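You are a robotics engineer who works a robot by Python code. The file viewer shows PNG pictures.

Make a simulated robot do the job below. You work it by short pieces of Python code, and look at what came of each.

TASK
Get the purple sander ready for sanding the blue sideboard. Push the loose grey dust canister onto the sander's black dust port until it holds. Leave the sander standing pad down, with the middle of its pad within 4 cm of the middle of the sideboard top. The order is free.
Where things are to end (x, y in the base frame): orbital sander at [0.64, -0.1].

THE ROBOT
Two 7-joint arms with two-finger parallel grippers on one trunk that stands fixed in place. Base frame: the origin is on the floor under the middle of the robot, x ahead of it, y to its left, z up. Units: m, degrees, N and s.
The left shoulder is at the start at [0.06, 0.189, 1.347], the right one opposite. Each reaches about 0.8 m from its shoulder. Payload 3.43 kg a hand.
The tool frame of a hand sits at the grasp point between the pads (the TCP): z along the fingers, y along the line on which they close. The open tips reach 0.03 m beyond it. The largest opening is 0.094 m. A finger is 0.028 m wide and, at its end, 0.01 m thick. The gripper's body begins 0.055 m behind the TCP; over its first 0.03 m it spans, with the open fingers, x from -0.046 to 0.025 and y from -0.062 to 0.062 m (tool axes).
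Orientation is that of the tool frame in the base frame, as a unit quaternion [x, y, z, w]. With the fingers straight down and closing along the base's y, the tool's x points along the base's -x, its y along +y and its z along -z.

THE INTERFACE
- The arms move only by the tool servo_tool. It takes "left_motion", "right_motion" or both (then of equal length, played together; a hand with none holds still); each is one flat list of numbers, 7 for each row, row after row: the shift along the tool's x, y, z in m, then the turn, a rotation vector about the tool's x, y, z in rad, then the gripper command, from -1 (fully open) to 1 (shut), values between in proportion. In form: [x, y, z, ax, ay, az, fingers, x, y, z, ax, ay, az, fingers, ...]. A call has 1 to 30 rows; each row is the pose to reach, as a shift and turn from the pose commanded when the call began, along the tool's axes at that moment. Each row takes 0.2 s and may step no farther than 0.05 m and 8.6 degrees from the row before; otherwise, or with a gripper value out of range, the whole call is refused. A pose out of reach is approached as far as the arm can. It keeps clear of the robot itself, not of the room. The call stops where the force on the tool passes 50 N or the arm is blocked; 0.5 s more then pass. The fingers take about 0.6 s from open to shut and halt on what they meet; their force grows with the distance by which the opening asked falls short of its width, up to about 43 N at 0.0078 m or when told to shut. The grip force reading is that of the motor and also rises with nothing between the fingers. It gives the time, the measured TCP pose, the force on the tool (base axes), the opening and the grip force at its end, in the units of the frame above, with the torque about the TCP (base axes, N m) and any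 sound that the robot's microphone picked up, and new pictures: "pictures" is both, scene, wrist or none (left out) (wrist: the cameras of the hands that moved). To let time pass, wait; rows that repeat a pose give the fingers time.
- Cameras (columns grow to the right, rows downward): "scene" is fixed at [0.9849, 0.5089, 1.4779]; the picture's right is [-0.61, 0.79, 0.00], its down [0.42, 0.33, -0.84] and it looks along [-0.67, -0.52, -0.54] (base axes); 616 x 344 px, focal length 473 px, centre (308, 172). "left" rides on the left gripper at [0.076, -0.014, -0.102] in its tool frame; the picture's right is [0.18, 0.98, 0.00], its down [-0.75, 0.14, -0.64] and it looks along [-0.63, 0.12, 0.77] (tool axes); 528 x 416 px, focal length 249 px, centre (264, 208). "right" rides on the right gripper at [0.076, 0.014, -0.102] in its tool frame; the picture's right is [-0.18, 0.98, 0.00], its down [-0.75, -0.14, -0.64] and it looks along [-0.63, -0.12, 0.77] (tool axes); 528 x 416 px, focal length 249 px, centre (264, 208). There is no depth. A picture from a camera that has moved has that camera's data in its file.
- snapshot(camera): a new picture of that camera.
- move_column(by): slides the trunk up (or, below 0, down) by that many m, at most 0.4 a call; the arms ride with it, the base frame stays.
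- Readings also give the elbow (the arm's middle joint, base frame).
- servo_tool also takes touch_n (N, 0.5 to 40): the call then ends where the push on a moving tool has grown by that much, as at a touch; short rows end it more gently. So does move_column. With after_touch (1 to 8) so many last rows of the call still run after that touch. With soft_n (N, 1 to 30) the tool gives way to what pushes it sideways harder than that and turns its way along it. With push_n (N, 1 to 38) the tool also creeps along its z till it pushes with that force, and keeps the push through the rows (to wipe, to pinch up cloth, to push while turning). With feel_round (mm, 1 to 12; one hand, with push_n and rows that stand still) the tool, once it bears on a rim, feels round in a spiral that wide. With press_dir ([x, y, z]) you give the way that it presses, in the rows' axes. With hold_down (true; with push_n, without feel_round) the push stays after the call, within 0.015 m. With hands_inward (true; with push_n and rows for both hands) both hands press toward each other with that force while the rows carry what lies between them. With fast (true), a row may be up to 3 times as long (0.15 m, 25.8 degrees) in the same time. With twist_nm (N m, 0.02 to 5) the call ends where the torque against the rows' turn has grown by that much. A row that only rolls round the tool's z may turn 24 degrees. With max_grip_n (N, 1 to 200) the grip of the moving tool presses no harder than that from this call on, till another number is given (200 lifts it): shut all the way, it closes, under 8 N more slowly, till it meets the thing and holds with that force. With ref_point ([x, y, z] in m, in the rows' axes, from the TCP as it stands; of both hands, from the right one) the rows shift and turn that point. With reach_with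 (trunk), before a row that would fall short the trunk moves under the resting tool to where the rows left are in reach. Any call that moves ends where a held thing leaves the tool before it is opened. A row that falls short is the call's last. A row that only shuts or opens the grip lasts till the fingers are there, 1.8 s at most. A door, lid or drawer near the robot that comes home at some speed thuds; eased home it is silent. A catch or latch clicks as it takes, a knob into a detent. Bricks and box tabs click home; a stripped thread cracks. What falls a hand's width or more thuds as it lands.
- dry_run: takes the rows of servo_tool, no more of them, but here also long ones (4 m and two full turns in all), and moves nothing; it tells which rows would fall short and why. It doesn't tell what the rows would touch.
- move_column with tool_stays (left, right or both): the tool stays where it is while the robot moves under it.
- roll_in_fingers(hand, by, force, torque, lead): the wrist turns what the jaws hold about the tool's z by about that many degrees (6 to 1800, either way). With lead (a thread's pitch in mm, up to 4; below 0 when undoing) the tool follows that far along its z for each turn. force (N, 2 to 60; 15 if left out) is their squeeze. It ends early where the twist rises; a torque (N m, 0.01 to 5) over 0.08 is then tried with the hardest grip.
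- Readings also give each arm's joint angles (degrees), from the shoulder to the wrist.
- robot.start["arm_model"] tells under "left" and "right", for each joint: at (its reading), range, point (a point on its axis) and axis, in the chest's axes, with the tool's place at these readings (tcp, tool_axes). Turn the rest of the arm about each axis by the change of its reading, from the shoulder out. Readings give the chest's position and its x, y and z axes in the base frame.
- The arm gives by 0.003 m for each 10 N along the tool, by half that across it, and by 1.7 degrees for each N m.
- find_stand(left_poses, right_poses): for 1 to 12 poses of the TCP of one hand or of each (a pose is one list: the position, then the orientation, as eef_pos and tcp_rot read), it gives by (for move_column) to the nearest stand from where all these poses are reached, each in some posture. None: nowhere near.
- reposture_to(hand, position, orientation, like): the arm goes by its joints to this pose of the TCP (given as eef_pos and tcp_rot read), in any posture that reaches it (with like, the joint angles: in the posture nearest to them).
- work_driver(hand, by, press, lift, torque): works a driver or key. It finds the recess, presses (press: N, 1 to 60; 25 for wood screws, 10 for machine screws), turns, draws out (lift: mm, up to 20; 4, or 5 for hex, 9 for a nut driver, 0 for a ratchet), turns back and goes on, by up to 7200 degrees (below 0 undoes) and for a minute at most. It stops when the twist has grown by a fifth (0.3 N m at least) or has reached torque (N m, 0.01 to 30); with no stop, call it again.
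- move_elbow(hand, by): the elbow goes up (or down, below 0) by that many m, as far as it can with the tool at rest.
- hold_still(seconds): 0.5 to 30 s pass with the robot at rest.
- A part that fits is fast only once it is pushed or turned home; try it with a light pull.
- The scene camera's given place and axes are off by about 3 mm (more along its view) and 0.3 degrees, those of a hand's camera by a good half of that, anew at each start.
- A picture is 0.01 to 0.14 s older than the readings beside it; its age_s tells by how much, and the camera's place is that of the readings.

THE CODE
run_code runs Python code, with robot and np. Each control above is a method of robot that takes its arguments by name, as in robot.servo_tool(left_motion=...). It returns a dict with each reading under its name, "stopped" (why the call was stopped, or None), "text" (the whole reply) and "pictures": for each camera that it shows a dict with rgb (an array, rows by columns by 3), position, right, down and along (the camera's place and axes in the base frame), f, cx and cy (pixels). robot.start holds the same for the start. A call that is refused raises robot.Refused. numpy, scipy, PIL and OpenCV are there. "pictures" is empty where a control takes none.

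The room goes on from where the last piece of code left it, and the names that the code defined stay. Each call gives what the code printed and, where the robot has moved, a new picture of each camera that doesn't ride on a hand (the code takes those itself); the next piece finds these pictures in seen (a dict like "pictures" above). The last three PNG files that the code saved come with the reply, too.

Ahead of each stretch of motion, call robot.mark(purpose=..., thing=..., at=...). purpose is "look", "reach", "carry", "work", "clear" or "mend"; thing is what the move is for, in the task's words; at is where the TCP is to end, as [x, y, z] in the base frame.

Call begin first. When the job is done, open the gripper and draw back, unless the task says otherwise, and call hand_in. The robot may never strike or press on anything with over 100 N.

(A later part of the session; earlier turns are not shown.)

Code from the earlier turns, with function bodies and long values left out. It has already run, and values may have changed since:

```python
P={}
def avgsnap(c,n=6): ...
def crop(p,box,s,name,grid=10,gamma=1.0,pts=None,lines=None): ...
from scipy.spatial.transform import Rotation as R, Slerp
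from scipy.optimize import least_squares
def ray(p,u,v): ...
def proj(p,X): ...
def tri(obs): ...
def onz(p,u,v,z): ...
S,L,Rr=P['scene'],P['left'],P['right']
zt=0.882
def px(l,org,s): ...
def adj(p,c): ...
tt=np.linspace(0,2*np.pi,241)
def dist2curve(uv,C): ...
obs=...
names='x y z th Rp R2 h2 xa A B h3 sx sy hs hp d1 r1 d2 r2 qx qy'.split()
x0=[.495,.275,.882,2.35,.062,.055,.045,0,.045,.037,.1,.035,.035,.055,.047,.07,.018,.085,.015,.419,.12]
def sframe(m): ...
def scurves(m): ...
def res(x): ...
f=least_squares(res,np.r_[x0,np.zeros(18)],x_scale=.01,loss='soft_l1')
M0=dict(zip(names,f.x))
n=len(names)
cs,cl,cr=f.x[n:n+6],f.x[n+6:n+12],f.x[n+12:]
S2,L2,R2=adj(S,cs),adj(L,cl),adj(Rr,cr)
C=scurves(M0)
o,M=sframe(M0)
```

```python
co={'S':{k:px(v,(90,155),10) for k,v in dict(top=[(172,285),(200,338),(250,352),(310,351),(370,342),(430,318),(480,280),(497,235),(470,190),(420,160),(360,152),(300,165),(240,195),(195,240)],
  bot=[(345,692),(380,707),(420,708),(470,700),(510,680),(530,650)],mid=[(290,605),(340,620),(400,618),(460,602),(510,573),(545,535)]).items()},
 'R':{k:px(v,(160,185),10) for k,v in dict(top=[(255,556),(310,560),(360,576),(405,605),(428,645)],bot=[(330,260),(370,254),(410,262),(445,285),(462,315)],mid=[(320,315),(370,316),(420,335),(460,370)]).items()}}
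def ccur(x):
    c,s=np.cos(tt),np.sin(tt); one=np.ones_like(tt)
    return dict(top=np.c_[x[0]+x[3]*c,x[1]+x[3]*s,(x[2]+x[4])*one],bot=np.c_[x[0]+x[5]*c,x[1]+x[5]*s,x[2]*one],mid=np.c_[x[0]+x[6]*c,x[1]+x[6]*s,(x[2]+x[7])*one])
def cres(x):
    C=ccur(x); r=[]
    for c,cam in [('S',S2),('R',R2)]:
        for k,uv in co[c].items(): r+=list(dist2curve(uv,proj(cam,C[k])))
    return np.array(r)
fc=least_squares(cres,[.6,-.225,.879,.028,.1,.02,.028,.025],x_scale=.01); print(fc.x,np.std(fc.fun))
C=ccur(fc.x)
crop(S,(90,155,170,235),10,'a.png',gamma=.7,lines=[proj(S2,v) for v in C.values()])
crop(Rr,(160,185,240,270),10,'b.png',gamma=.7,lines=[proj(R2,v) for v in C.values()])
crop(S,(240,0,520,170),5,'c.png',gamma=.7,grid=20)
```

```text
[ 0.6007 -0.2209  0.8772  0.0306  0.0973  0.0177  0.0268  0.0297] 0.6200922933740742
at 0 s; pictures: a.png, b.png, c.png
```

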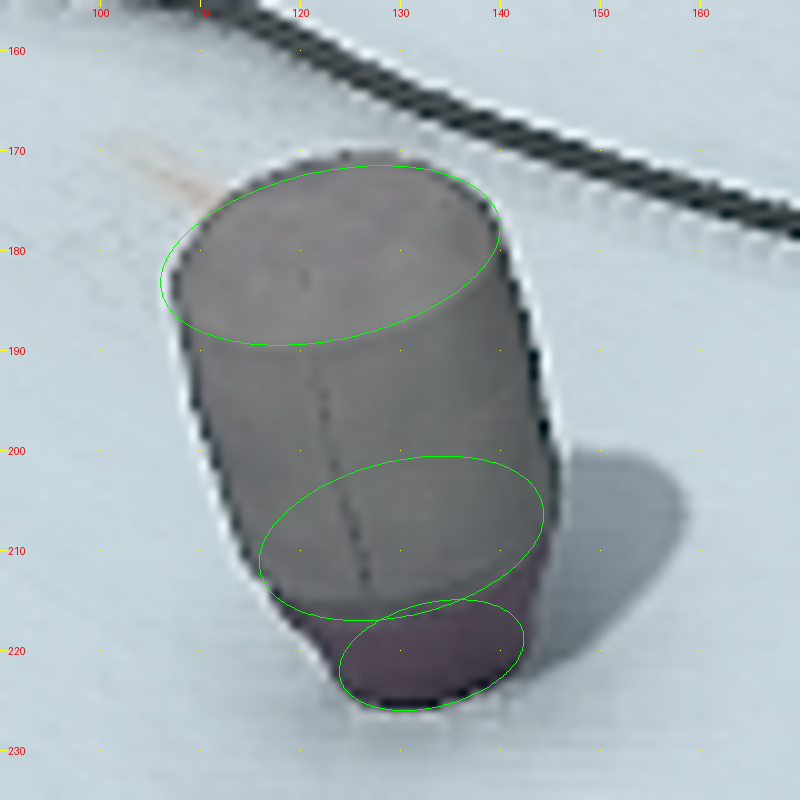

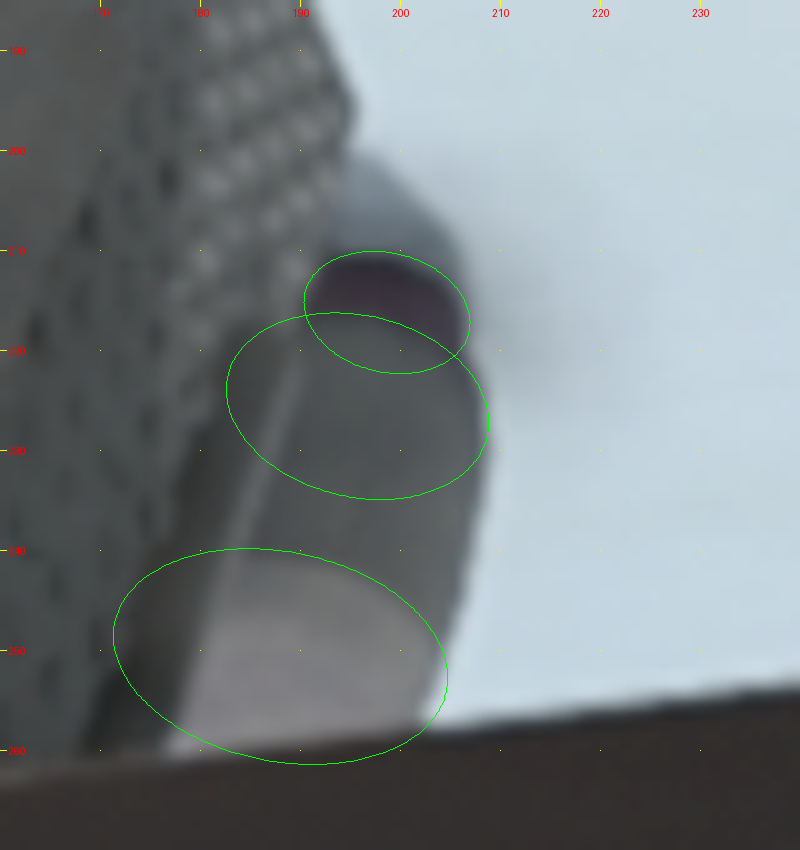

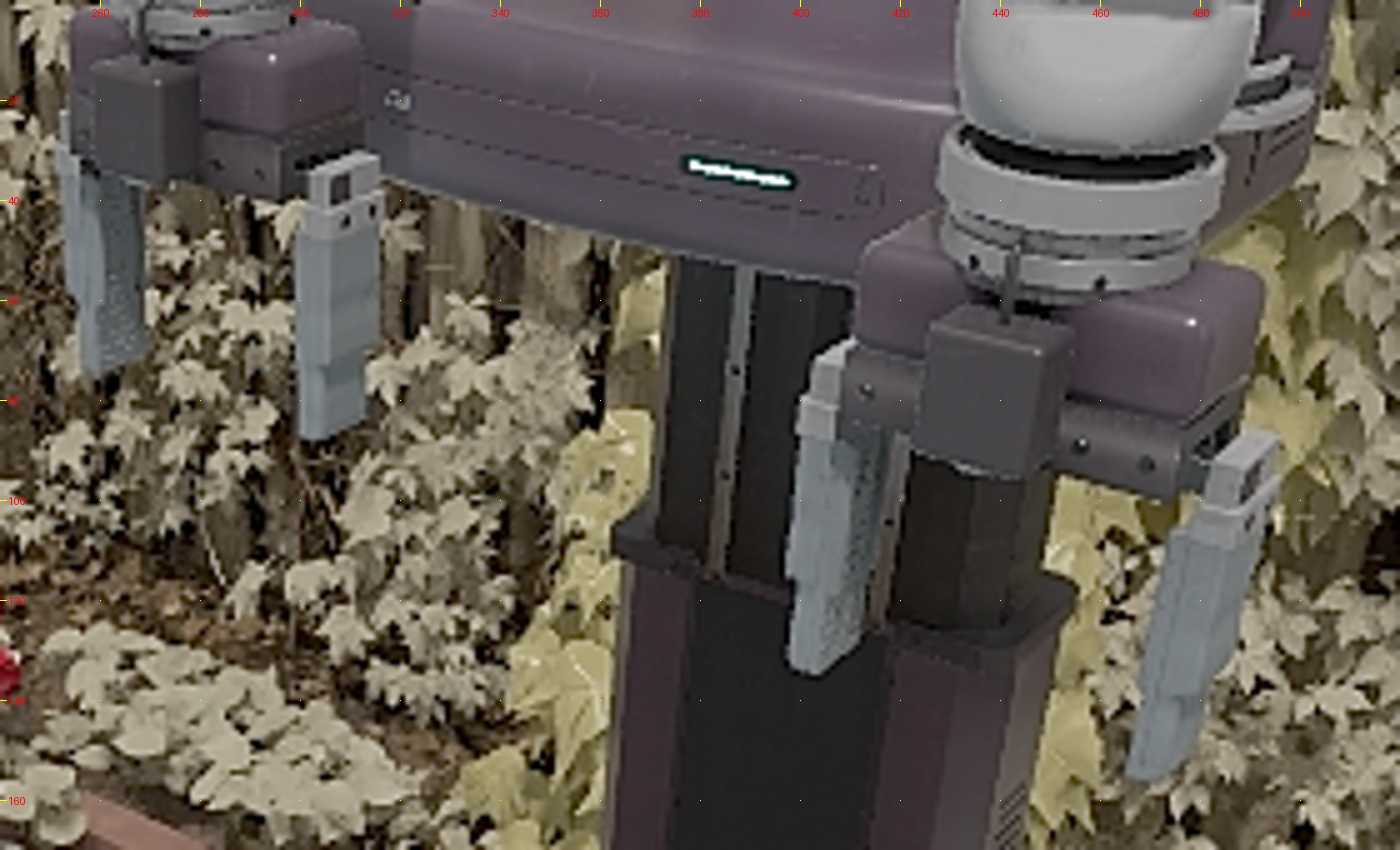

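```python
AM=robot.start['arm_model']
def fk(h,q,cz):
    m=AM[h]; Rm=np.eye(3); t=np.zeros(3); pts=[]
    for i in range(7):
        p=np.array(m['point'][i]); a=np.array(m['axis'][i]); a/=np.linalg.norm(a)
        pts.append(Rm@p+t)
        Q=R.from_rotvec(a*np.radians(q[i]-m['at'][i])).as_matrix()
        t=t+Rm@(p-Q@p); Rm=Rm@Q
    ch=np.array([.0016,.0012,cz])
    return Rm@np.array(m['tcp'])+t+ch,Rm@np.array(m['tool_axes']).T,np.array(pts)+ch
def ik(h,p,Rm,cz,q0=None):
    m=AM[h]; lo,hi=np.array(m['range']).T; q0=np.array(m['at'] if q0 is None else q0,float)
    def r(q):
        a,b,_=fk(h,q,cz); return np.r_[(a-p)*1000,R.from_matrix(b@Rm.T).as_rotvec()*200,(q-q0)*.003]
    f=least_squares(r,np.clip(q0,lo+1.1,hi-1.1),bounds=(lo+1,hi-1),max_nfev=80)
    return f.x,np.linalg.norm(f.fun[:6])
Rz=lambda d:R.from_euler('z',d,degrees=True).as_matrix()
Ry=lambda d:R.from_euler('y',d,degrees=True).as_matrix()
Rx=lambda d:R.from_euler('x',d,degrees=True).as_matrix()
DOWN=np.diag([1.,-1,-1])  # tool x along +x, z down
def lgrip(phi,pit,side,dx=-.006,dz=-.014):
    # tool frame in sander frame (x = port direction)
    G=Rz(phi)@Rx(side)@Ry(pit)@DOWN
    return np.array([.002,0,.102])+G@np.array([dx,0,dz]),G
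zt=.878
def rmate(al,roll,a):
    # tool in the sander frame: pointing at -x, al down, camera up
    z=np.array([-np.cos(np.radians(al)),0,-np.sin(np.radians(al))]); x=np.array([-np.sin(np.radians(al)),0,np.cos(np.radians(al))])
    G=Rx(roll)@np.c_[x,np.cross(z,x),z]
    return np.array([a,0,.046]),G
print(lgrip(20,25,10))
for cz in [1.25,1.18]:
  for th,phi,pit,side in [(190,20,25,10),(195,20,25,12),(200,20,20,15),(195,20,30,10),(190,20,30,5),(190,20,35,8),(205,20,15,20)]:
    g,G=lgrip(phi,pit,side); o=np.array([.632,-.095,zt])
    ql,el=ik('left',o+Rz(th)@g,Rz(th)@G,cz)
    g2,G2=rmate(22,-10,.17)
    out=[ik('right',o+Rz(th)@g2,Rz(th)@G2,cz,[0,30,50,110,0,-70,s*165]) for s in (1,-1)]
    qr,er=min(out,key=lambda a:a[1])
    print(cz,th,phi,pit,side,ql.round(),round(el,1),qr.round(),round(er,1))
```

```text
(array([ 0.0034, -0.0023,  0.117 ]), array([[ 0.8266,  0.3368, -0.451 ],
       [ 0.3789, -0.9254,  0.0033],
       [-0.4162, -0.1736, -0.8925]]))
1.25 190 20 25 10 [-32.  74.   4.  44. -27.  40.  83.] 0.0 [  -5.   42.   73.   76.   -9.  -79. -171.] 0.0
1.25 195 20 25 12 [-32.  74.   5.  44. -29.  41.  90.] 0.0 [   3.   36.   84.   65.  -22.  -72. -171.] 0.0
1.25 200 20 20 15 [-31.  77.  -4.  50. 157. -38. -91.] 0.0 [  10.   38.   80.   65.  -33.  -71. -171.] 0.0
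1.25 195 20 30 10 [-34.  75.   5.  42. -37.  44.  96.] 0.0 [   3.   36.   84.   65.  -22.  -72. -171.] 0.0
1.25 190 20 30 5 [-34.  79.   1.  39. -34.  48.  86.] 0.0 [  -5.   42.   73.   76.   -9.  -79. -171.] 0.0
1.25 190 20 35 8 [-35.  78.  -4.  52. 134. -41. -79.] 0.0 [  -5.   42.   73.   76.   -9.  -79. -171.] 0.0
1.25 205 20 15 20 [-29.  74.  -3.  55. 163. -32. -90.] 0.0 [  16.   42.   72.   68.  -44.  -70. -171.] 0.0
1.18 190 20 25 10 [-32.  66.   3.  48. -25.  45.  79.] 0.0 [  -5.   30.   64.   96.   -9.  -79. -171.] 0.0
1.18 195 20 25 12 [-32.  66.   3.  48. -27.  45.  86.] 0.0 [   3.   23.   75.   87.  -22.  -72. -171.] 0.0
1.18 200 20 20 15 [-31.  67.   1.  50. -20.  44.  86.] 0.0 [  10.   25.   71.   86.  -33.  -71. -171.] 0.0
1.18 195 20 30 10 [-34.  67.   4.  47. -34.  48.  92.] 0.0 [   3.   23.   75.   87.  -22.  -72. -171.] 0.0
1.18 190 20 30 5 [-34.  70.   1.  44. -32.  52.  83.] 0.0 [  -5.   30.   64.   96.   -9.  -79. -171.] 0.0
1.18 190 20 35 8 [-35.  64.   9.  47. -42.  46.  94.] 0.0 [  -5.   30.   64.   96.   -9.  -79. -171.] 0.0
1.18 205 20 15 20 [-29.  63.   4.  53. -15.  38.  87.] 0.0 [  16.   31.   63.   88.  -44.  -70. -171.] 0.0
at 0 s; pictures: none, as the robot has not moved
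```

```python
def pose7(p,Rm): return list(map(float,p))+list(map(float,R.from_matrix(Rm).as_quat()))
for cz in [1.25,1.22]:
  for th,phi,pit,side in [(190,20,25,6),(190,20,25,10),(195,20,25,10),(195,20,22,12),(190,20,20,10)]:
    g,G=lgrip(phi,pit,side); out=[]
    for ex in [0,.005,.01,.015]:
        o=np.array([.64+ex*.9,-.1-ex*.44,zt]); ql,el=ik('left',o+Rz(th)@g,Rz(th)@G,cz,[-32,74,4,44,-27,40,83]); out.append(round(el,1))
        if ex==0: q00=ql
    print(cz,th,phi,pit,side,q00.round(),out)
g,G=lgrip(20,25,10); o=np.array([.635,-.098,zt]); th=192
o0=np.array([M0['x'],M0['y'],zt]); th0=np.degrees(M0['th'])
g2,G2=rmate(22,-16,.15)
Gc=Rz(180)@Ry(22)@DOWN; pc=np.array([.6007,-.221,zt+.065]); print(Gc)
print(ik('right',pc,Gc,1.25))
r=robot.find_stand(left_poses=[pose7(o0+Rz(th0)@g,Rz(th0)@G),pose7(o+Rz(th)@g,Rz(th)@G)],right_poses=[pose7(pc,Gc),pose7(o+Rz(th)@g2,Rz(th)@G2),pose7(o+Rz(th)@(g2+[.08,0,0]),Rz(th)@G2)])
print(r['text'])
for a in [.15,.2,.25]:
    g2,G2=rmate(22,-16,a); print(ik('right',o+Rz(th)@g2,Rz(th)@G2,1.25,[0,30,50,110,0,-70,-165]))
# cord in 3D
sc=np.array([(423,249.5),(440,246),(455,243.5),(466,242.5),(474,244),(474,246),(466,245),(440,243),(420,243),(400,241.5),(372,238.5),(350,232),(330,225),(300,215)],float)
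for uv in [(300,143),(331,116),(341,103),(342,88),(332,70),(300,54),(240,43),(180,35),(120,29)]:
    oo,d=ray(L2,*uv); ts=np.linspace(.2,.48,281); X=oo+ts[:,None]*d; e=np.abs(dist2curve(proj(S2,X),sc)); i=e.argmin(); print(uv,X[i],e[i].round(1))
```

```text
1.25 190 20 25 6 [-33.  86.  -5.  30. -24.  53.  76.] [np.float64(0.0), np.float64(2.1), np.float64(5.1), np.float64(8.3)]
1.25 190 20 25 10 [-32.  78.   1.  39. -26.  44.  80.] [np.float64(0.0), np.float64(0.0), np.float64(0.0), np.float64(0.0)]
1.25 195 20 25 10 [-33.  82.  -1.  35. -26.  48.  85.] [np.float64(0.0), np.float64(0.0), np.float64(0.1), np.float64(3.3)]
1.25 195 20 22 12 [-31.  79.   0.  38. -22.  45.  82.] [np.float64(0.0), np.float64(0.0), np.float64(0.0), np.float64(0.5)]
1.25 190 20 20 10 [-30.  82.  -2.  35. -17.  48.  72.] [np.float64(0.0), np.float64(0.0), np.float64(0.6), np.float64(3.9)]
1.22 190 20 25 6 [-33.  82.  -6.  35. -24.  54.  76.] [np.float64(0.0), np.float64(2.5), np.float64(5.3), np.float64(8.2)]
1.22 190 20 25 10 [-32.  74.   1.  42. -25.  45.  79.] [np.float64(0.0), np.float64(0.0), np.float64(0.0), np.float64(0.0)]
1.22 195 20 25 10 [-33.  77.  -1.  38. -26.  49.  84.] [np.float64(0.0), np.float64(0.0), np.float64(0.1), np.float64(3.0)]
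1.22 195 20 22 12 [-31.  75.   0.  40. -21.  46.  81.] [np.float64(0.0), np.float64(0.0), np.float64(0.0), np.float64(0.2)]
1.22 190 20 20 10 [-30.  78.  -2.  37. -17.  49.  71.] [np.float64(0.0), np.float64(0.0), np.float64(0.7), np.float64(3.7)]
[[-0.9272  0.      0.3746]
 [ 0.      1.     -0.    ]
 [-0.3746  0.     -0.9272]]
(array([  3.999 ,  51.6174,  29.6597,  65.189 ,   7.1432,  11.7555,
       -10.7247]), np.float64(0.0007916103332560714))
by: None
(array([   0.2514,   54.3452,   50.4669,   88.1901,  -17.5106,  -81.166 ,
       -166.9983]), np.float64(0.00016785685759491013))
(array([   3.3217,   52.2961,   57.0592,   91.9413,  -20.1392,  -88.724 ,
       -170.5422]), np.float64(0.00019914304156902376))
(array([   8.3602,   34.2182,   89.2203,   74.9273,  -24.8575,  -85.365 ,
       -171.    ]), np.float64(0.0009562285971271964))
(300, 143) [0.43   0.3457 0.9973] 0.0
(331, 116) [0.3944 0.3724 0.992 ] 0.2
(341, 103) [0.3807 0.3808 0.9847] 1.3
(342, 88) [0.3676 0.3792 0.9748] 2.2
(332, 70) [0.3553 0.3669 0.9562] 0.1
(300, 54) [0.3493 0.3298 0.9362] 0.1
(240, 43) [0.3554 0.258  0.9054] 0.2
(180, 35) [0.3639 0.1793 0.8829] 0.1
(120, 29) [0.3723 0.1025 0.8788] 0.0
at 0 s; pictures: scene
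```

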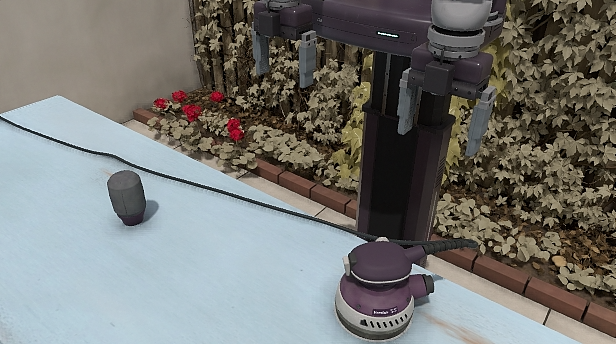

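```python
def fs(l=None,r=None):
    k={}
    if l: k['left_poses']=[pose7(*a) for a in l]
    if r: k['right_poses']=[pose7(*a) for a in r]
    return robot.find_stand(**k)['text']
def W(o,th,gg): return o+Rz(th)@gg[0],Rz(th)@gg[1]
print('L start',fs(l=[W(o0,th0,lgrip(20,25,10))]))
for th,phi,pit,side in [(192,20,25,10),(185,20,25,10),(180,20,25,10),(192,20,25,15),(192,20,30,12),(170,20,30,5)]:
    print('L end',th,phi,pit,side,fs(l=[W(o,th,lgrip(phi,pit,side))]))
print('R can',fs(r=[(pc,Gc)]))
for a in [.15,.19,.23]:
    for roll in [-16,-25,16]:
        print('R mate',a,roll,fs(r=[W(o,192,rmate(22,roll,a))]))
```

```text
L start by: 0.0
L end 192 20 25 10 by: None
L end 185 20 25 10 by: None
L end 180 20 25 10 by: None
L end 192 20 25 15 by: None
L end 192 20 30 12 by: None
L end 170 20 30 5 by: -0.3
R can by: -0.1
R mate 0.15 -16 by: 0.0
R mate 0.15 -25 by: 0.0
R mate 0.15 16 by: 0.0
R mate 0.19 -16 by: 0.0
R mate 0.19 -25 by: 0.0
R mate 0.19 16 by: 0.0
R mate 0.23 -16 by: 0.0
R mate 0.23 -25 by: 0.0
R mate 0.23 16 by: 0.0
at 0 s; pictures: scene
```

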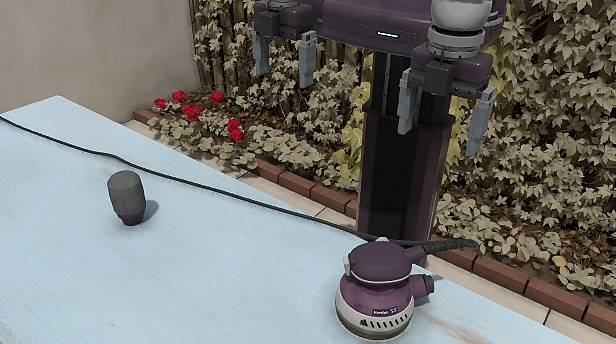

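```python
st=robot.start
cur={h:(np.array(st[h+'_eef_pos']),R.from_quat(st[h+'_tcp_rot']).as_matrix()) for h in ['left','right']}
def row(base,p,Rm,g): return list(base[1].T@(p-base[0]))+list(R.from_matrix(base[1].T@Rm).as_rotvec())+[g]
def dry(h,poses,dz=0):
    rows=sum([row(cur[h],p+[0,0,dz],Rm,-1) for p,Rm in poses],[])
    return robot.dry_run(**{h+'_motion':[float(v) for v in rows]})
for dz in [.1,.16,.25]:
    gg=lgrip(20,25,10)
    r=dry('left',[W(o0,th0,gg),W(o,192,gg)],dz); print(dz,r['text'])
```

```text
0.1 left hand would fall short: row 2 (row 2: the arm would meet the other arm; short by 0.066 m and 10.0 degrees; no clear posture reaches the last pose from here; it does with the tool turned by [-27.0, 6.0, -13.0] degrees about the base axes; with reach_with the robot looks for a place from which the rows are in reach)
0.16 left hand would fall short: row 2 (row 2: the arm would meet the other arm; short by 0.04 m and 6.0 degrees; no clear posture reaches the last pose from here; it does with the tool turned by [-22.0, -16.0, -13.0] degrees about the base axes; with reach_with the robot looks for a place from which the rows are in reach)
0.25 left hand would fall short: row 2 (row 2: the arm would meet the other arm; short by 0.018 m and 3.0 degrees; no clear posture reaches the last pose from here; it does with the tool turned by [-11.0, -8.0, -6.0] degrees about the base axes; with reach_with the robot looks for a place from which the rows are in reach)
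at 0 s; pictures: scene
```

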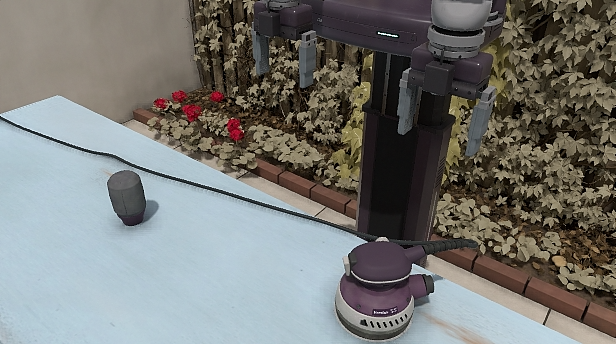

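```python
def dry2(lp,rp,dz=0):
    k={}
    for h,poses in [('left',lp),('right',rp)]:
        k[h+'_motion']=[float(v) for v in sum([row(cur[h],p+[0,0,dz],Rm,-1) for p,Rm in poses],[])]
    try: return robot.dry_run(**k)['text']
    except robot.Refused as e: return 'refused '+str(e)
def up(ps,d): return ps[0]+np.array([0,0,d]),ps[1]
def rmid(sign=1): 
    return np.array([.52,-.24,1.02]),Rz(180)@Ry(45)@DOWN@Rz(sign*85)
for s in (1,-1): print(s,ik('right',*rmid(s),1.25))
for dz in [.1,.16]:
  for th in [192,200]:
    gg=lgrip(20,25,10)
    lp=[W(o0,th0,gg)]*3+[W(o,th,gg)]*2
    rp=[(pc,Gc),rmid(-1),W(o,th,rmate(22,-18,.22)),W(o,th,rmate(22,-18,.22)),W(o,th,rmate(22,-18,.14))]
    print(dz,th,dry2(lp,rp,dz))
```

```text
1 (array([  9.2757,  23.3154,  45.9404,  97.5052, -12.3754, -31.9022,
        88.9229]), np.float64(0.0005491185504526505))
-1 (array([  9.283 ,  14.4249,  60.9352,  86.4773, -14.4024, -27.112 ,
       -78.7582]), np.float64(0.0006987811779601884))
0.1 192 right hand would fall short: row 2, 3, 4, 5 (row 2: joint 3 at its end (1 is at the shoulder); short by 0.032 m and 24.0 degrees; another posture of the arm reaches the last pose; with reach_with the robot looks for a place from which the rows are in reach)
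0.1 200 right hand would fall short: row 2, 3, 4, 5 (row 2: joint 3 at its end (1 is at the shoulder); short by 0.032 m and 24.0 degrees; another posture of the arm reaches the last pose; with reach_with the robot looks for a place from which the rows are in reach)
0.16 192 every row is in reach
0.16 200 right hand would fall short: row 3, 4, 5 (row 3: joint 6 at its end (1 is at the shoulder); short by 0.037 m and 66.0 degrees; another posture of the arm reaches the last pose; with reach_with the robot looks for a place from which the rows are in reach)
at 0 s; pictures: scene
```

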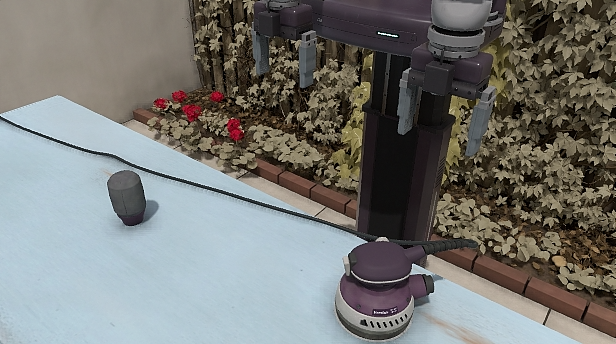

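```python
from scipy.interpolate import CubicSpline
from scipy.spatial.transform import RotationSpline
grip={'left':-1.,'right':-1.}; last=st
def meas(r,h): return np.array(r[h+'_eef_pos']),R.from_quat(r[h+'_tcp_rot']).as_matrix()
def ang(A,B): return np.degrees(np.linalg.norm(R.from_matrix(A.T@B).as_rotvec()))
def path(start,wps,n=None,v=.035,w=7.5):
    ps=[start]+list(wps)
    d=[max(np.linalg.norm(b[0]-a[0])/v,ang(a[1],b[1])/w,1e-3) for a,b in zip(ps,ps[1:])]
    s=np.r_[0,np.cumsum(d)]
    if n is None: n=int(np.ceil(s[-1]*1.35))+1
    u=np.linspace(0,1,400); vel=np.clip(np.minimum(u,1-u)/.22,0,1); c=np.cumsum(vel); c=c/c[-1]
    ss=np.interp(np.arange(1,n+1)/n,u,c)*s[-1]
    cs_=CubicSpline(s,[p[0] for p in ps],bc_type='natural'); rs=RotationSpline(s,R.from_matrix([p[1] for p in ps]))
    return [(cs_(x),rs(x).as_matrix()) for x in ss]
def mkrows(h,poses,g=None):
    g=grip[h] if g is None else g
    gs=[g]*len(poses) if np.isscalar(g) else list(g)
    return [float(v) for (p,Rm),gi in zip(poses,gs) for v in row(cur[h],p,Rm,gi)],gs[-1]
def show(r,hs=('left','right')):
    print('t',r['time'],'stopped',r['stopped'],'chest',r['chest position'])
    for h in hs:
        m=meas(r,h); print(h,m[0],'err',(m[0]-cur[h][0]).round(4),round(ang(m[1],cur[h][1]),2),'F',r[h+'_ft_force'],'T',r[h+'_ft_torque'],'w',r[h+'_width'],r[h+'_gripper_force'],r[h+'_joint angles'])
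    for l in r['text'].split('\n'):
        if not l.startswith(('left_','right_','time','chest','trunk')): print('  >',l)
def go(left=None,right=None,gl=None,gr=None,dryonly=False,**kw):
    k={};new={}
    for h,ps,g in [('left',left,gl),('right',right,gr)]:
        if ps is not None: k[h+'_motion'],ge=mkrows(h,ps,g); new[h]=(ps[-1],ge)
    if dryonly: return robot.dry_run(**k)['text']
    global last
    r=robot.servo_tool(**k,**kw); last=r
    for h,(p,ge) in new.items():
        cur[h]=meas(r,h) if r['stopped'] else p; grip[h]=ge
    show(r); return r
def back(ps,d): return ps[0]-ps[1][:,2]*d,ps[1]
Gc=Rz(180-3.3)@Ry(22)@DOWN; pc=np.array([.6007,-.221,zt+.066])
gL=W(o0,th0,lgrip(20,25,10))
robot.mark(purpose='reach',thing='grey dust canister',at=[float(v) for v in pc])
r=robot.move_column(by=-.12); last=r
dz=r['chest position'][2]-st['chest position'][2]
for h in cur: cur[h]=(cur[h][0]+[0,0,dz],cur[h][1])
show(r)
pr=path(cur['right'],[back((pc,Gc),.095)],n=12); pl=path(cur['left'],[back(gL,.07)],n=12)
t=go(pl,pr,dryonly=True); print(t)
if 'every row' in t:
    r=go(pl,pr)
    L1,R1,S1=avgsnap('left'),avgsnap('right'),avgsnap('scene'); r1=r
    crop(L1,(100,0,440,280),4,'a.png',gamma=.6,grid=20); crop(R1,(100,40,440,280),4,'b.png',gamma=.7,grid=20)
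```

```text
t 2.0 stopped None chest [0.0021, 0.0008, 1.2253]
left [0.3856 0.2913 1.0518] err [-0.0001  0.0001  0.0021] 0.11 F [-0.4, -0.2, -1.5] T [0.01, -0.03, 0.0] w 0.0941 0.1 [17.4, 18.5, 21.1, 111.2, 0.0, 29.3, -17.4]
right [ 0.3479 -0.029   1.0577] err [-0.0008 -0.0001  0.0021] 0.16 F [-0.5, -0.8, -1.1] T [0.0, -0.02, -0.01] w 0.094 0.0 [-29.0, 9.0, 33.5, 105.9, 0.0, 31.6, 28.9]
every row is in reach
t 5.5 stopped None chest [0.0025, 0.0002, 1.2266]
left [0.4818 0.3069 1.0611] err [ 0.0006 -0.0005  0.0036] 0.32 F [0.0, 0.8, 0.2] T [0.03, 0.02, 0.0] w 0.0941 0.1 [27.5, 25.5, 26.0, 92.0, 45.0, 38.1, -88.5]
right [ 0.5643 -0.2175  1.0355] err [-0.0009  0.0015  0.0034] 0.24 F [0.3, -0.3, 0.2] T [-0.03, 0.02, 0.02] w 0.094 0.1 [3.4, 28.9, 30.1, 82.7, -0.3, 16.1, 0.3]
  > left joints allow a turn about the tool's z of: [90.0, -260.0]
  > right joints allow a turn about the tool's z of: [170.0, -170.0]
at 5 s; pictures: scene, a.png, b.png
```

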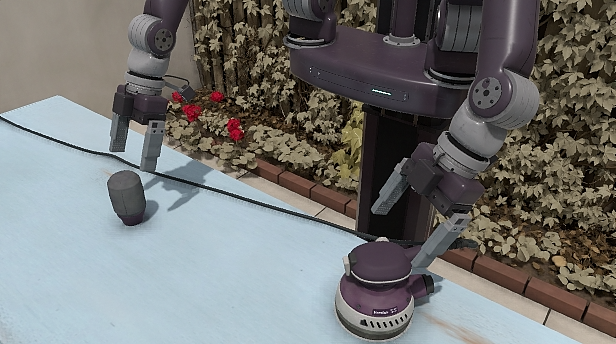

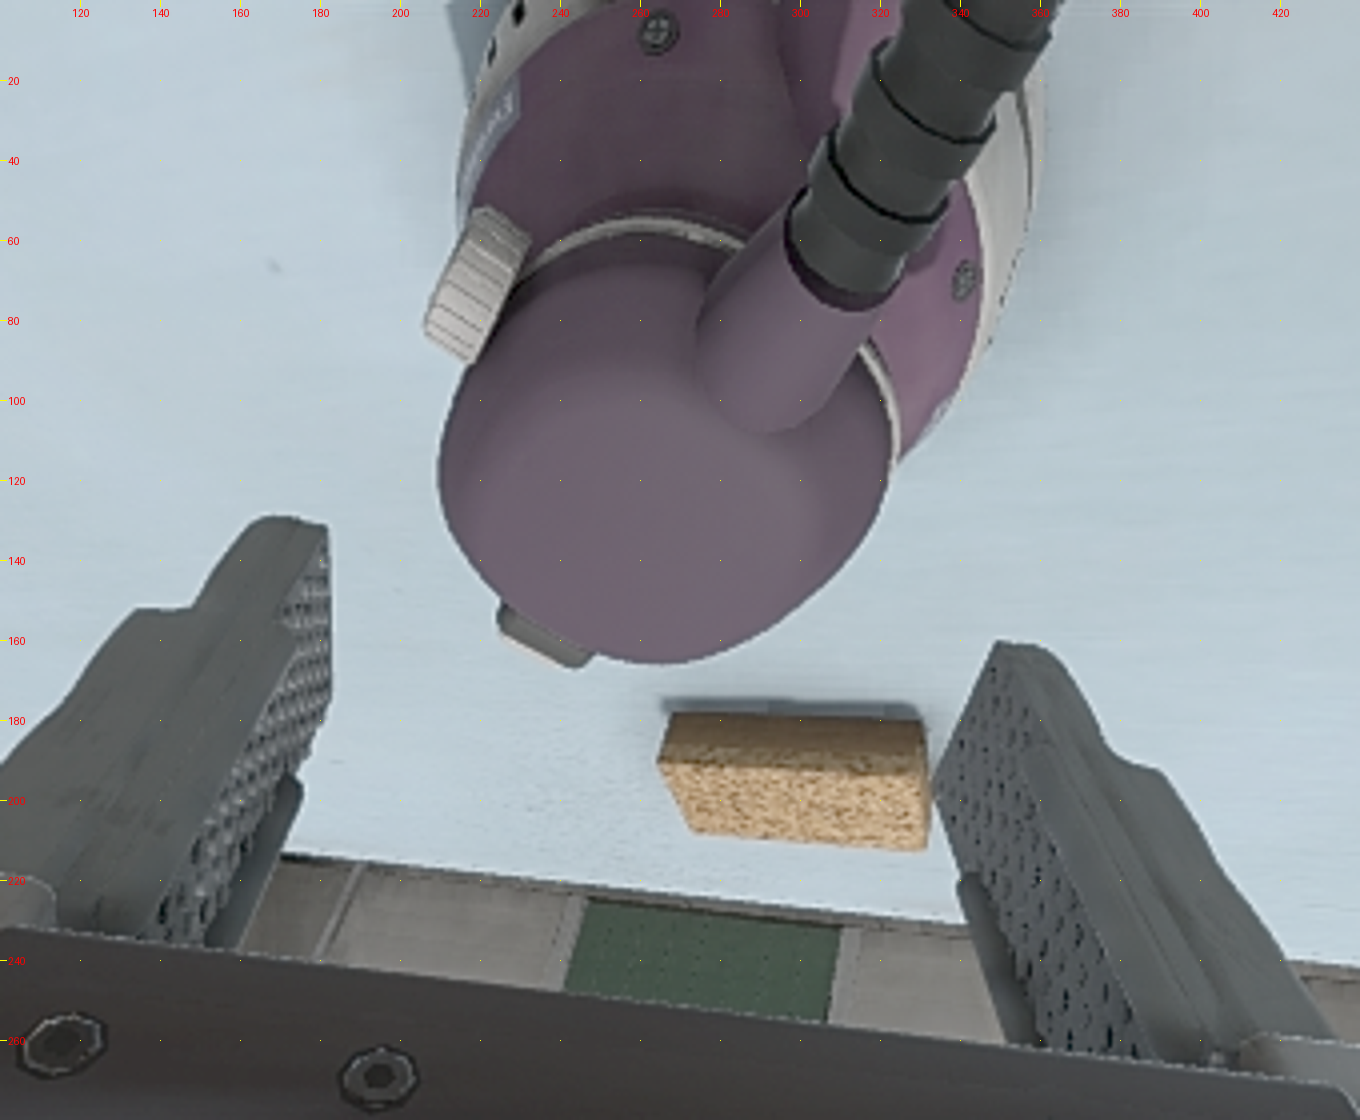

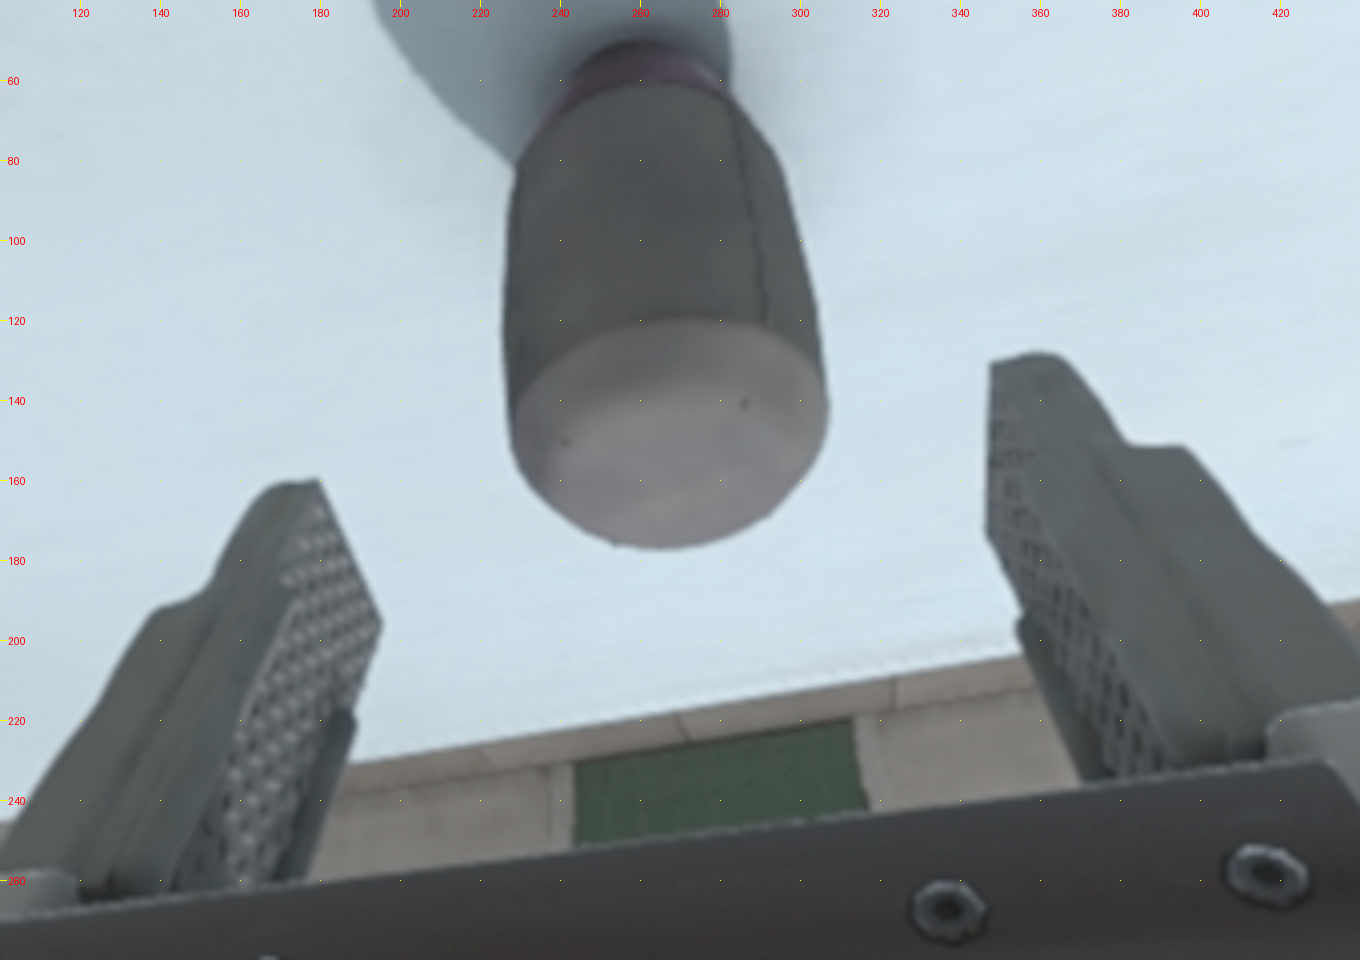

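```python
for h in cur: cur[h]=meas(r1,h)
def hadj(p,c,T):
    # correction c given in tool axes
    return adj(p,np.r_[T[1]@c[:3],T[1]@c[3:]])
TL0,TR0,TL1,TR1=meas(st,'left'),meas(st,'right'),meas(r1,'left'),meas(r1,'right')
obs['L1']={k:px(v,(100,0),4) for k,v in dict(srp=[(657,32)],srm=[(964,280)],st=[(530,272),(580,238),(640,223),(700,230),(740,243),(862,348),(885,385),(897,430),(895,460)],
  pg=[(470,208),(495,125),(525,65),(565,20),(968,185),(981,240),(982,300),(970,360)]).items()}
obs['S']['p1']=px([(712,381),(728,420),(740,460),(748,520)],(320,220),7)
co['R1']={k:px(v,(100,40),4) for k,v in dict(top=[(518,410),(545,370),(590,338),(650,320),(700,316),(760,325),(805,355),(826,395)],mid=[(555,120),(590,95),(640,82),(690,83),(725,93)],bot=[(580,65),(610,47),(645,41),(680,46),(705,60)]).items()}
co['S']['top']=px([(172,285),(200,338),(250,352),(310,351),(370,342),(430,318),(480,280),(499,240)],(90,155),10)
tipL=np.array([(181.7,131),(182.7,174),(349.2,160.2),(333.2,197)]); tipR=np.array([(179.3,159.5),(195.5,196),(347.5,130.5),(346.3,173)])
def tips(T,hw,tz): return T[0]+np.array([[hw,-.047,tz],[-hw,-.047,tz],[hw,.047,tz],[-hw,.047,tz]])@T[1].T
print(proj(L1,tips(TL1,.014,.03)),proj(R1,tips(TR1,.014,.03)))
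names2=names+'cx cy rt ht rb rm hm hw tz sxf syf q2x q2y b1x b1y b2x b2y'.split()
x02=[M0[k] for k in names]+[.6,-.221,.029,.097,.018,.027,.03,.013,.03,.036,.036,.5,.12,.71,.195,.71,.3]
def res2(x,verbose=False):
    m=dict(zip(names2,x)); n=len(names2); cs=x[n:n+6];cl=x[n+6:n+12];cr=x[n+12:]
    cams=dict(S=adj(S,cs),L=hadj(L,cl,TL0),R=hadj(Rr,cr,TR0),L1=hadj(L1,cl,TL1),R1=hadj(R1,cr,TR1)); C=scurves(m); r={}
    o,M=sframe(m); C['sfm']=o+np.array([[-m['sxf'],-m['syf'],m['hs']]])@M.T; C['sfp']=o+np.array([[-m['sxf'],m['syf'],m['hs']]])@M.T
    for c,o_ in obs.items():
        for k,uv in o_.items():
            q=proj(cams[c],C[k]); r[c+k]=((q-uv).ravel() if len(q)==1 else dist2curve(uv,q))/.5
    CC=ccur([m['cx'],m['cy'],m['z'],m['rt'],m['ht'],m['rb'],m['rm'],m['hm']])
    for c,o_ in co.items():
        for k,uv in o_.items(): r[c+k]=dist2curve(uv,proj(cams[c],CC[k]))/.5
    for nm,d in [('q',dict(S=(323.2,242.1),L=(140,72.9),R=(368.2,101.2))),('q2',dict(L=(155.3,131.2),L1=(168.6,66.4))),('b1',dict(L=(193,227),L1=(267.8,178.2))),('b2',dict(L=(242,232.3),L1=(330,179.8)))]:
        for c,uv in d.items(): r[c+nm]=(proj(cams[c],[m[nm+'x'],m[nm+'y'],m['z']])[0]-uv)/.5
    r['tl']=(proj(cams['L1'],tips(TL1,m['hw'],m['tz']))-tipL).ravel()/.6; r['tr']=(proj(cams['R1'],tips(TR1,m['hw'],m['tz']))-tipR).ravel()/.6
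    r['pri']=np.r_[cs/np.r_[[.003]*3,[.006]*3],cl/np.r_[[.0017]*3,[.003]*3],cr/np.r_[[.0017]*3,[.003]*3],(m['tz']-.03)/.001]
    if verbose:
        for k,v in r.items(): print(k,v.round(1))
    return np.concatenate(list(r.values()))
f=least_squares(res2,np.r_[x02,cs,np.zeros(12)],x_scale=.01,loss='soft_l1')
M1=dict(zip(names2,f.x)); print({k:round(float(v),4) for k,v in M1.items()},np.degrees(M1['th'])); n=len(names2)
cs,cl,cr=f.x[n:n+6],f.x[n+6:n+12],f.x[n+12:]; print(cs,cl,cr); _=res2(f.x,True)
S2,L2,R2,L12,R12=adj(S,cs),hadj(L,cl,TL0),hadj(Rr,cr,TR0),hadj(L1,cl,TL1),hadj(R1,cr,TR1)
C=scurves(M1); m=M1
crop(L1,(180,0,380,180),6,'a.png',gamma=.6,lines=[proj(L12,v) for v in C.values() if len(v)>1])
crop(R1,(200,40,340,190),7,'b.png',gamma=.6,lines=[proj(R12,v) for v in ccur([m['cx'],m['cy'],m['z'],m['rt'],m['ht'],m['rb'],m['rm'],m['hm']]).values()])
crop(S1,(90,60,500,290),4,'c.png',gamma=.7,grid=20,pts=proj(S2,np.r_[tips(TL1,m['hw'],m['tz']),tips(TR1,m['hw'],m['tz'])]))
```

```text
[[182.1799 131.9618]
 [183.3201 174.9893]
 [345.3264 160.2741]
 [328.79   197.4042]] [[180.4679 158.0317]
 [197.1814 195.16  ]
 [342.1258 129.6588]
 [341.5123 172.7112]]
{'x': 0.5031, 'y': 0.2777, 'z': 0.8809, 'th': 2.342, 'Rp': 0.0601, 'R2': 0.0547, 'h2': 0.0459, 'xa': 0.0017, 'A': 0.0488, 'B': 0.0405, 'h3': 0.1004, 'sx': 0.0398, 'sy': 0.034, 'hs': 0.0546, 'hp': 0.0457, 'd1': 0.0734, 'r1': 0.018, 'd2': 0.0881, 'r2': 0.0141, 'qx': 0.4218, 'qy': 0.1195, 'cx': 0.602, 'cy': -0.2188, 'rt': 0.0291, 'ht': 0.0929, 'rb': 0.0196, 'rm': 0.0293, 'hm': 0.0302, 'hw': 0.0134, 'tz': 0.0278, 'sxf': 0.0358, 'syf': 0.039, 'q2x': 0.5051, 'q2y': 0.133, 'b1x': 0.7153, 'b1y': 0.1952, 'b2x': 0.7126, 'b2y': 0.3021} 134.1881660960384
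[-0.0045 -0.0013 -0.0042  0.0079  0.0011 -0.0018] [-0.0028 -0.0008  0.0013 -0.0004  0.0008 -0.0018] [-0.0019 -0.002   0.0033 -0.0024 -0.0031 -0.0032]
Spad [ 0.5 -0.3 -0.2  0.3  1.   0.8  0.8 -0.  -0.1]
Spg [ 0.9 -0.4 -1.4 -1.3 -0.8  0.   0.6  0.2 -0.6 -0.6]
Sst [-0.5  0.7  0.8 -0.1 -1.  -0.9 -0.1  0.5  0.1]
Ssfm [0.1 0.1]
Ssrm [ 0.  -0.2]
Sp1 [ 0.3  0.8 -0.4 -3. ]
Sp2 [ 0.  -0.2 -0.3  0.1]
Lpad [ 1.2 -0.  -0.7 -0.5 -0.7 -1.3]
Lpg [ 1.5  0.8 -0.3 -0.4  0.3  1.3  2.3]
Lst [ 0.6 -1.7 -2.6  0.4  1.   0.8 -0.5 -1.2]
Lsrp [-0.6  0.6]
Lp1 [-0.5 -0.5  0.6 -0.1]
Lp2 [-0.5 -0.4  0.3  0. ]
Rpad [-0.1 -0.1  0.9  0.6  0.8  0.  -0.8 -1.9]
Rpg [-0.1 -0.6 -0.6 -0.2  0.7  0.8  0.5 -0.3  0.2]
Rst [-0.1  1.4  0.6 -1.1 -1.7  0.5  0.5]
Rsrp [-0.2 -0.6]
Rsfp [0.  0.1]
L1srp [0.3 0.1]
L1srm [0.4 0.1]
L1st [-2.7  1.5  2.9  0.7 -0.9 -4.1 -1.   1.   0.5]
L1pg [-1.1 -4.2 -0.6  3.3 -0.3 -0.2  0.3  1.8]
Stop [ 0.5  1.1  0.7  0.2  0.4  0.1 -0.1  0.1]
Sbot [-0.9 -0.7 -0.7  0.2  0.6 -0.2]
Smid [-0.9 -0.1  0.1  0.2 -0.3 -0.7]
Rtop [-0.7  0.   0.4  0.6 -0.6]
Rbot [-0.3 -0.2 -0.1 -0.5 -1.4]
Rmid [ 0.2  1.   0.7 -0.5]
R1top [ 0.9 -0.2 -0.4 -1.  -0.4  1.2  0.2 -1.2]
R1mid [-0.4  0.1 -0.6  0.2  1.4]
R1bot [ 0.9 -0.1 -0.7  0.4  1.4]
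Sq [0.2 0. ]
Lq [0.1 0.2]
Rq [-0.3 -0.1]
Lq2 [-0.3 -0.7]
L1q2 [0.4 0.2]
Lb1 [0.1 0.4]
L1b1 [-0.1 -0.3]
Lb2 [-0.5  0.8]
L1b2 [ 0.3 -0.8]
tl [ 0.   0.1  0.2 -0.7  0.2  0.5 -1.  -0.1]
tr [-0.2 -0.1  0.6  0.2 -0.  -0.2 -0.4  0. ]
pri [-1.5 -0.4 -1.4  1.3  0.2 -0.3 -1.7 -0.5  0.8 -0.1  0.3 -0.6 -1.1 -1.2
  2.  -0.8 -1.  -1.1 -2.2]
at 5 s; pictures: a.png, b.png, c.png
```

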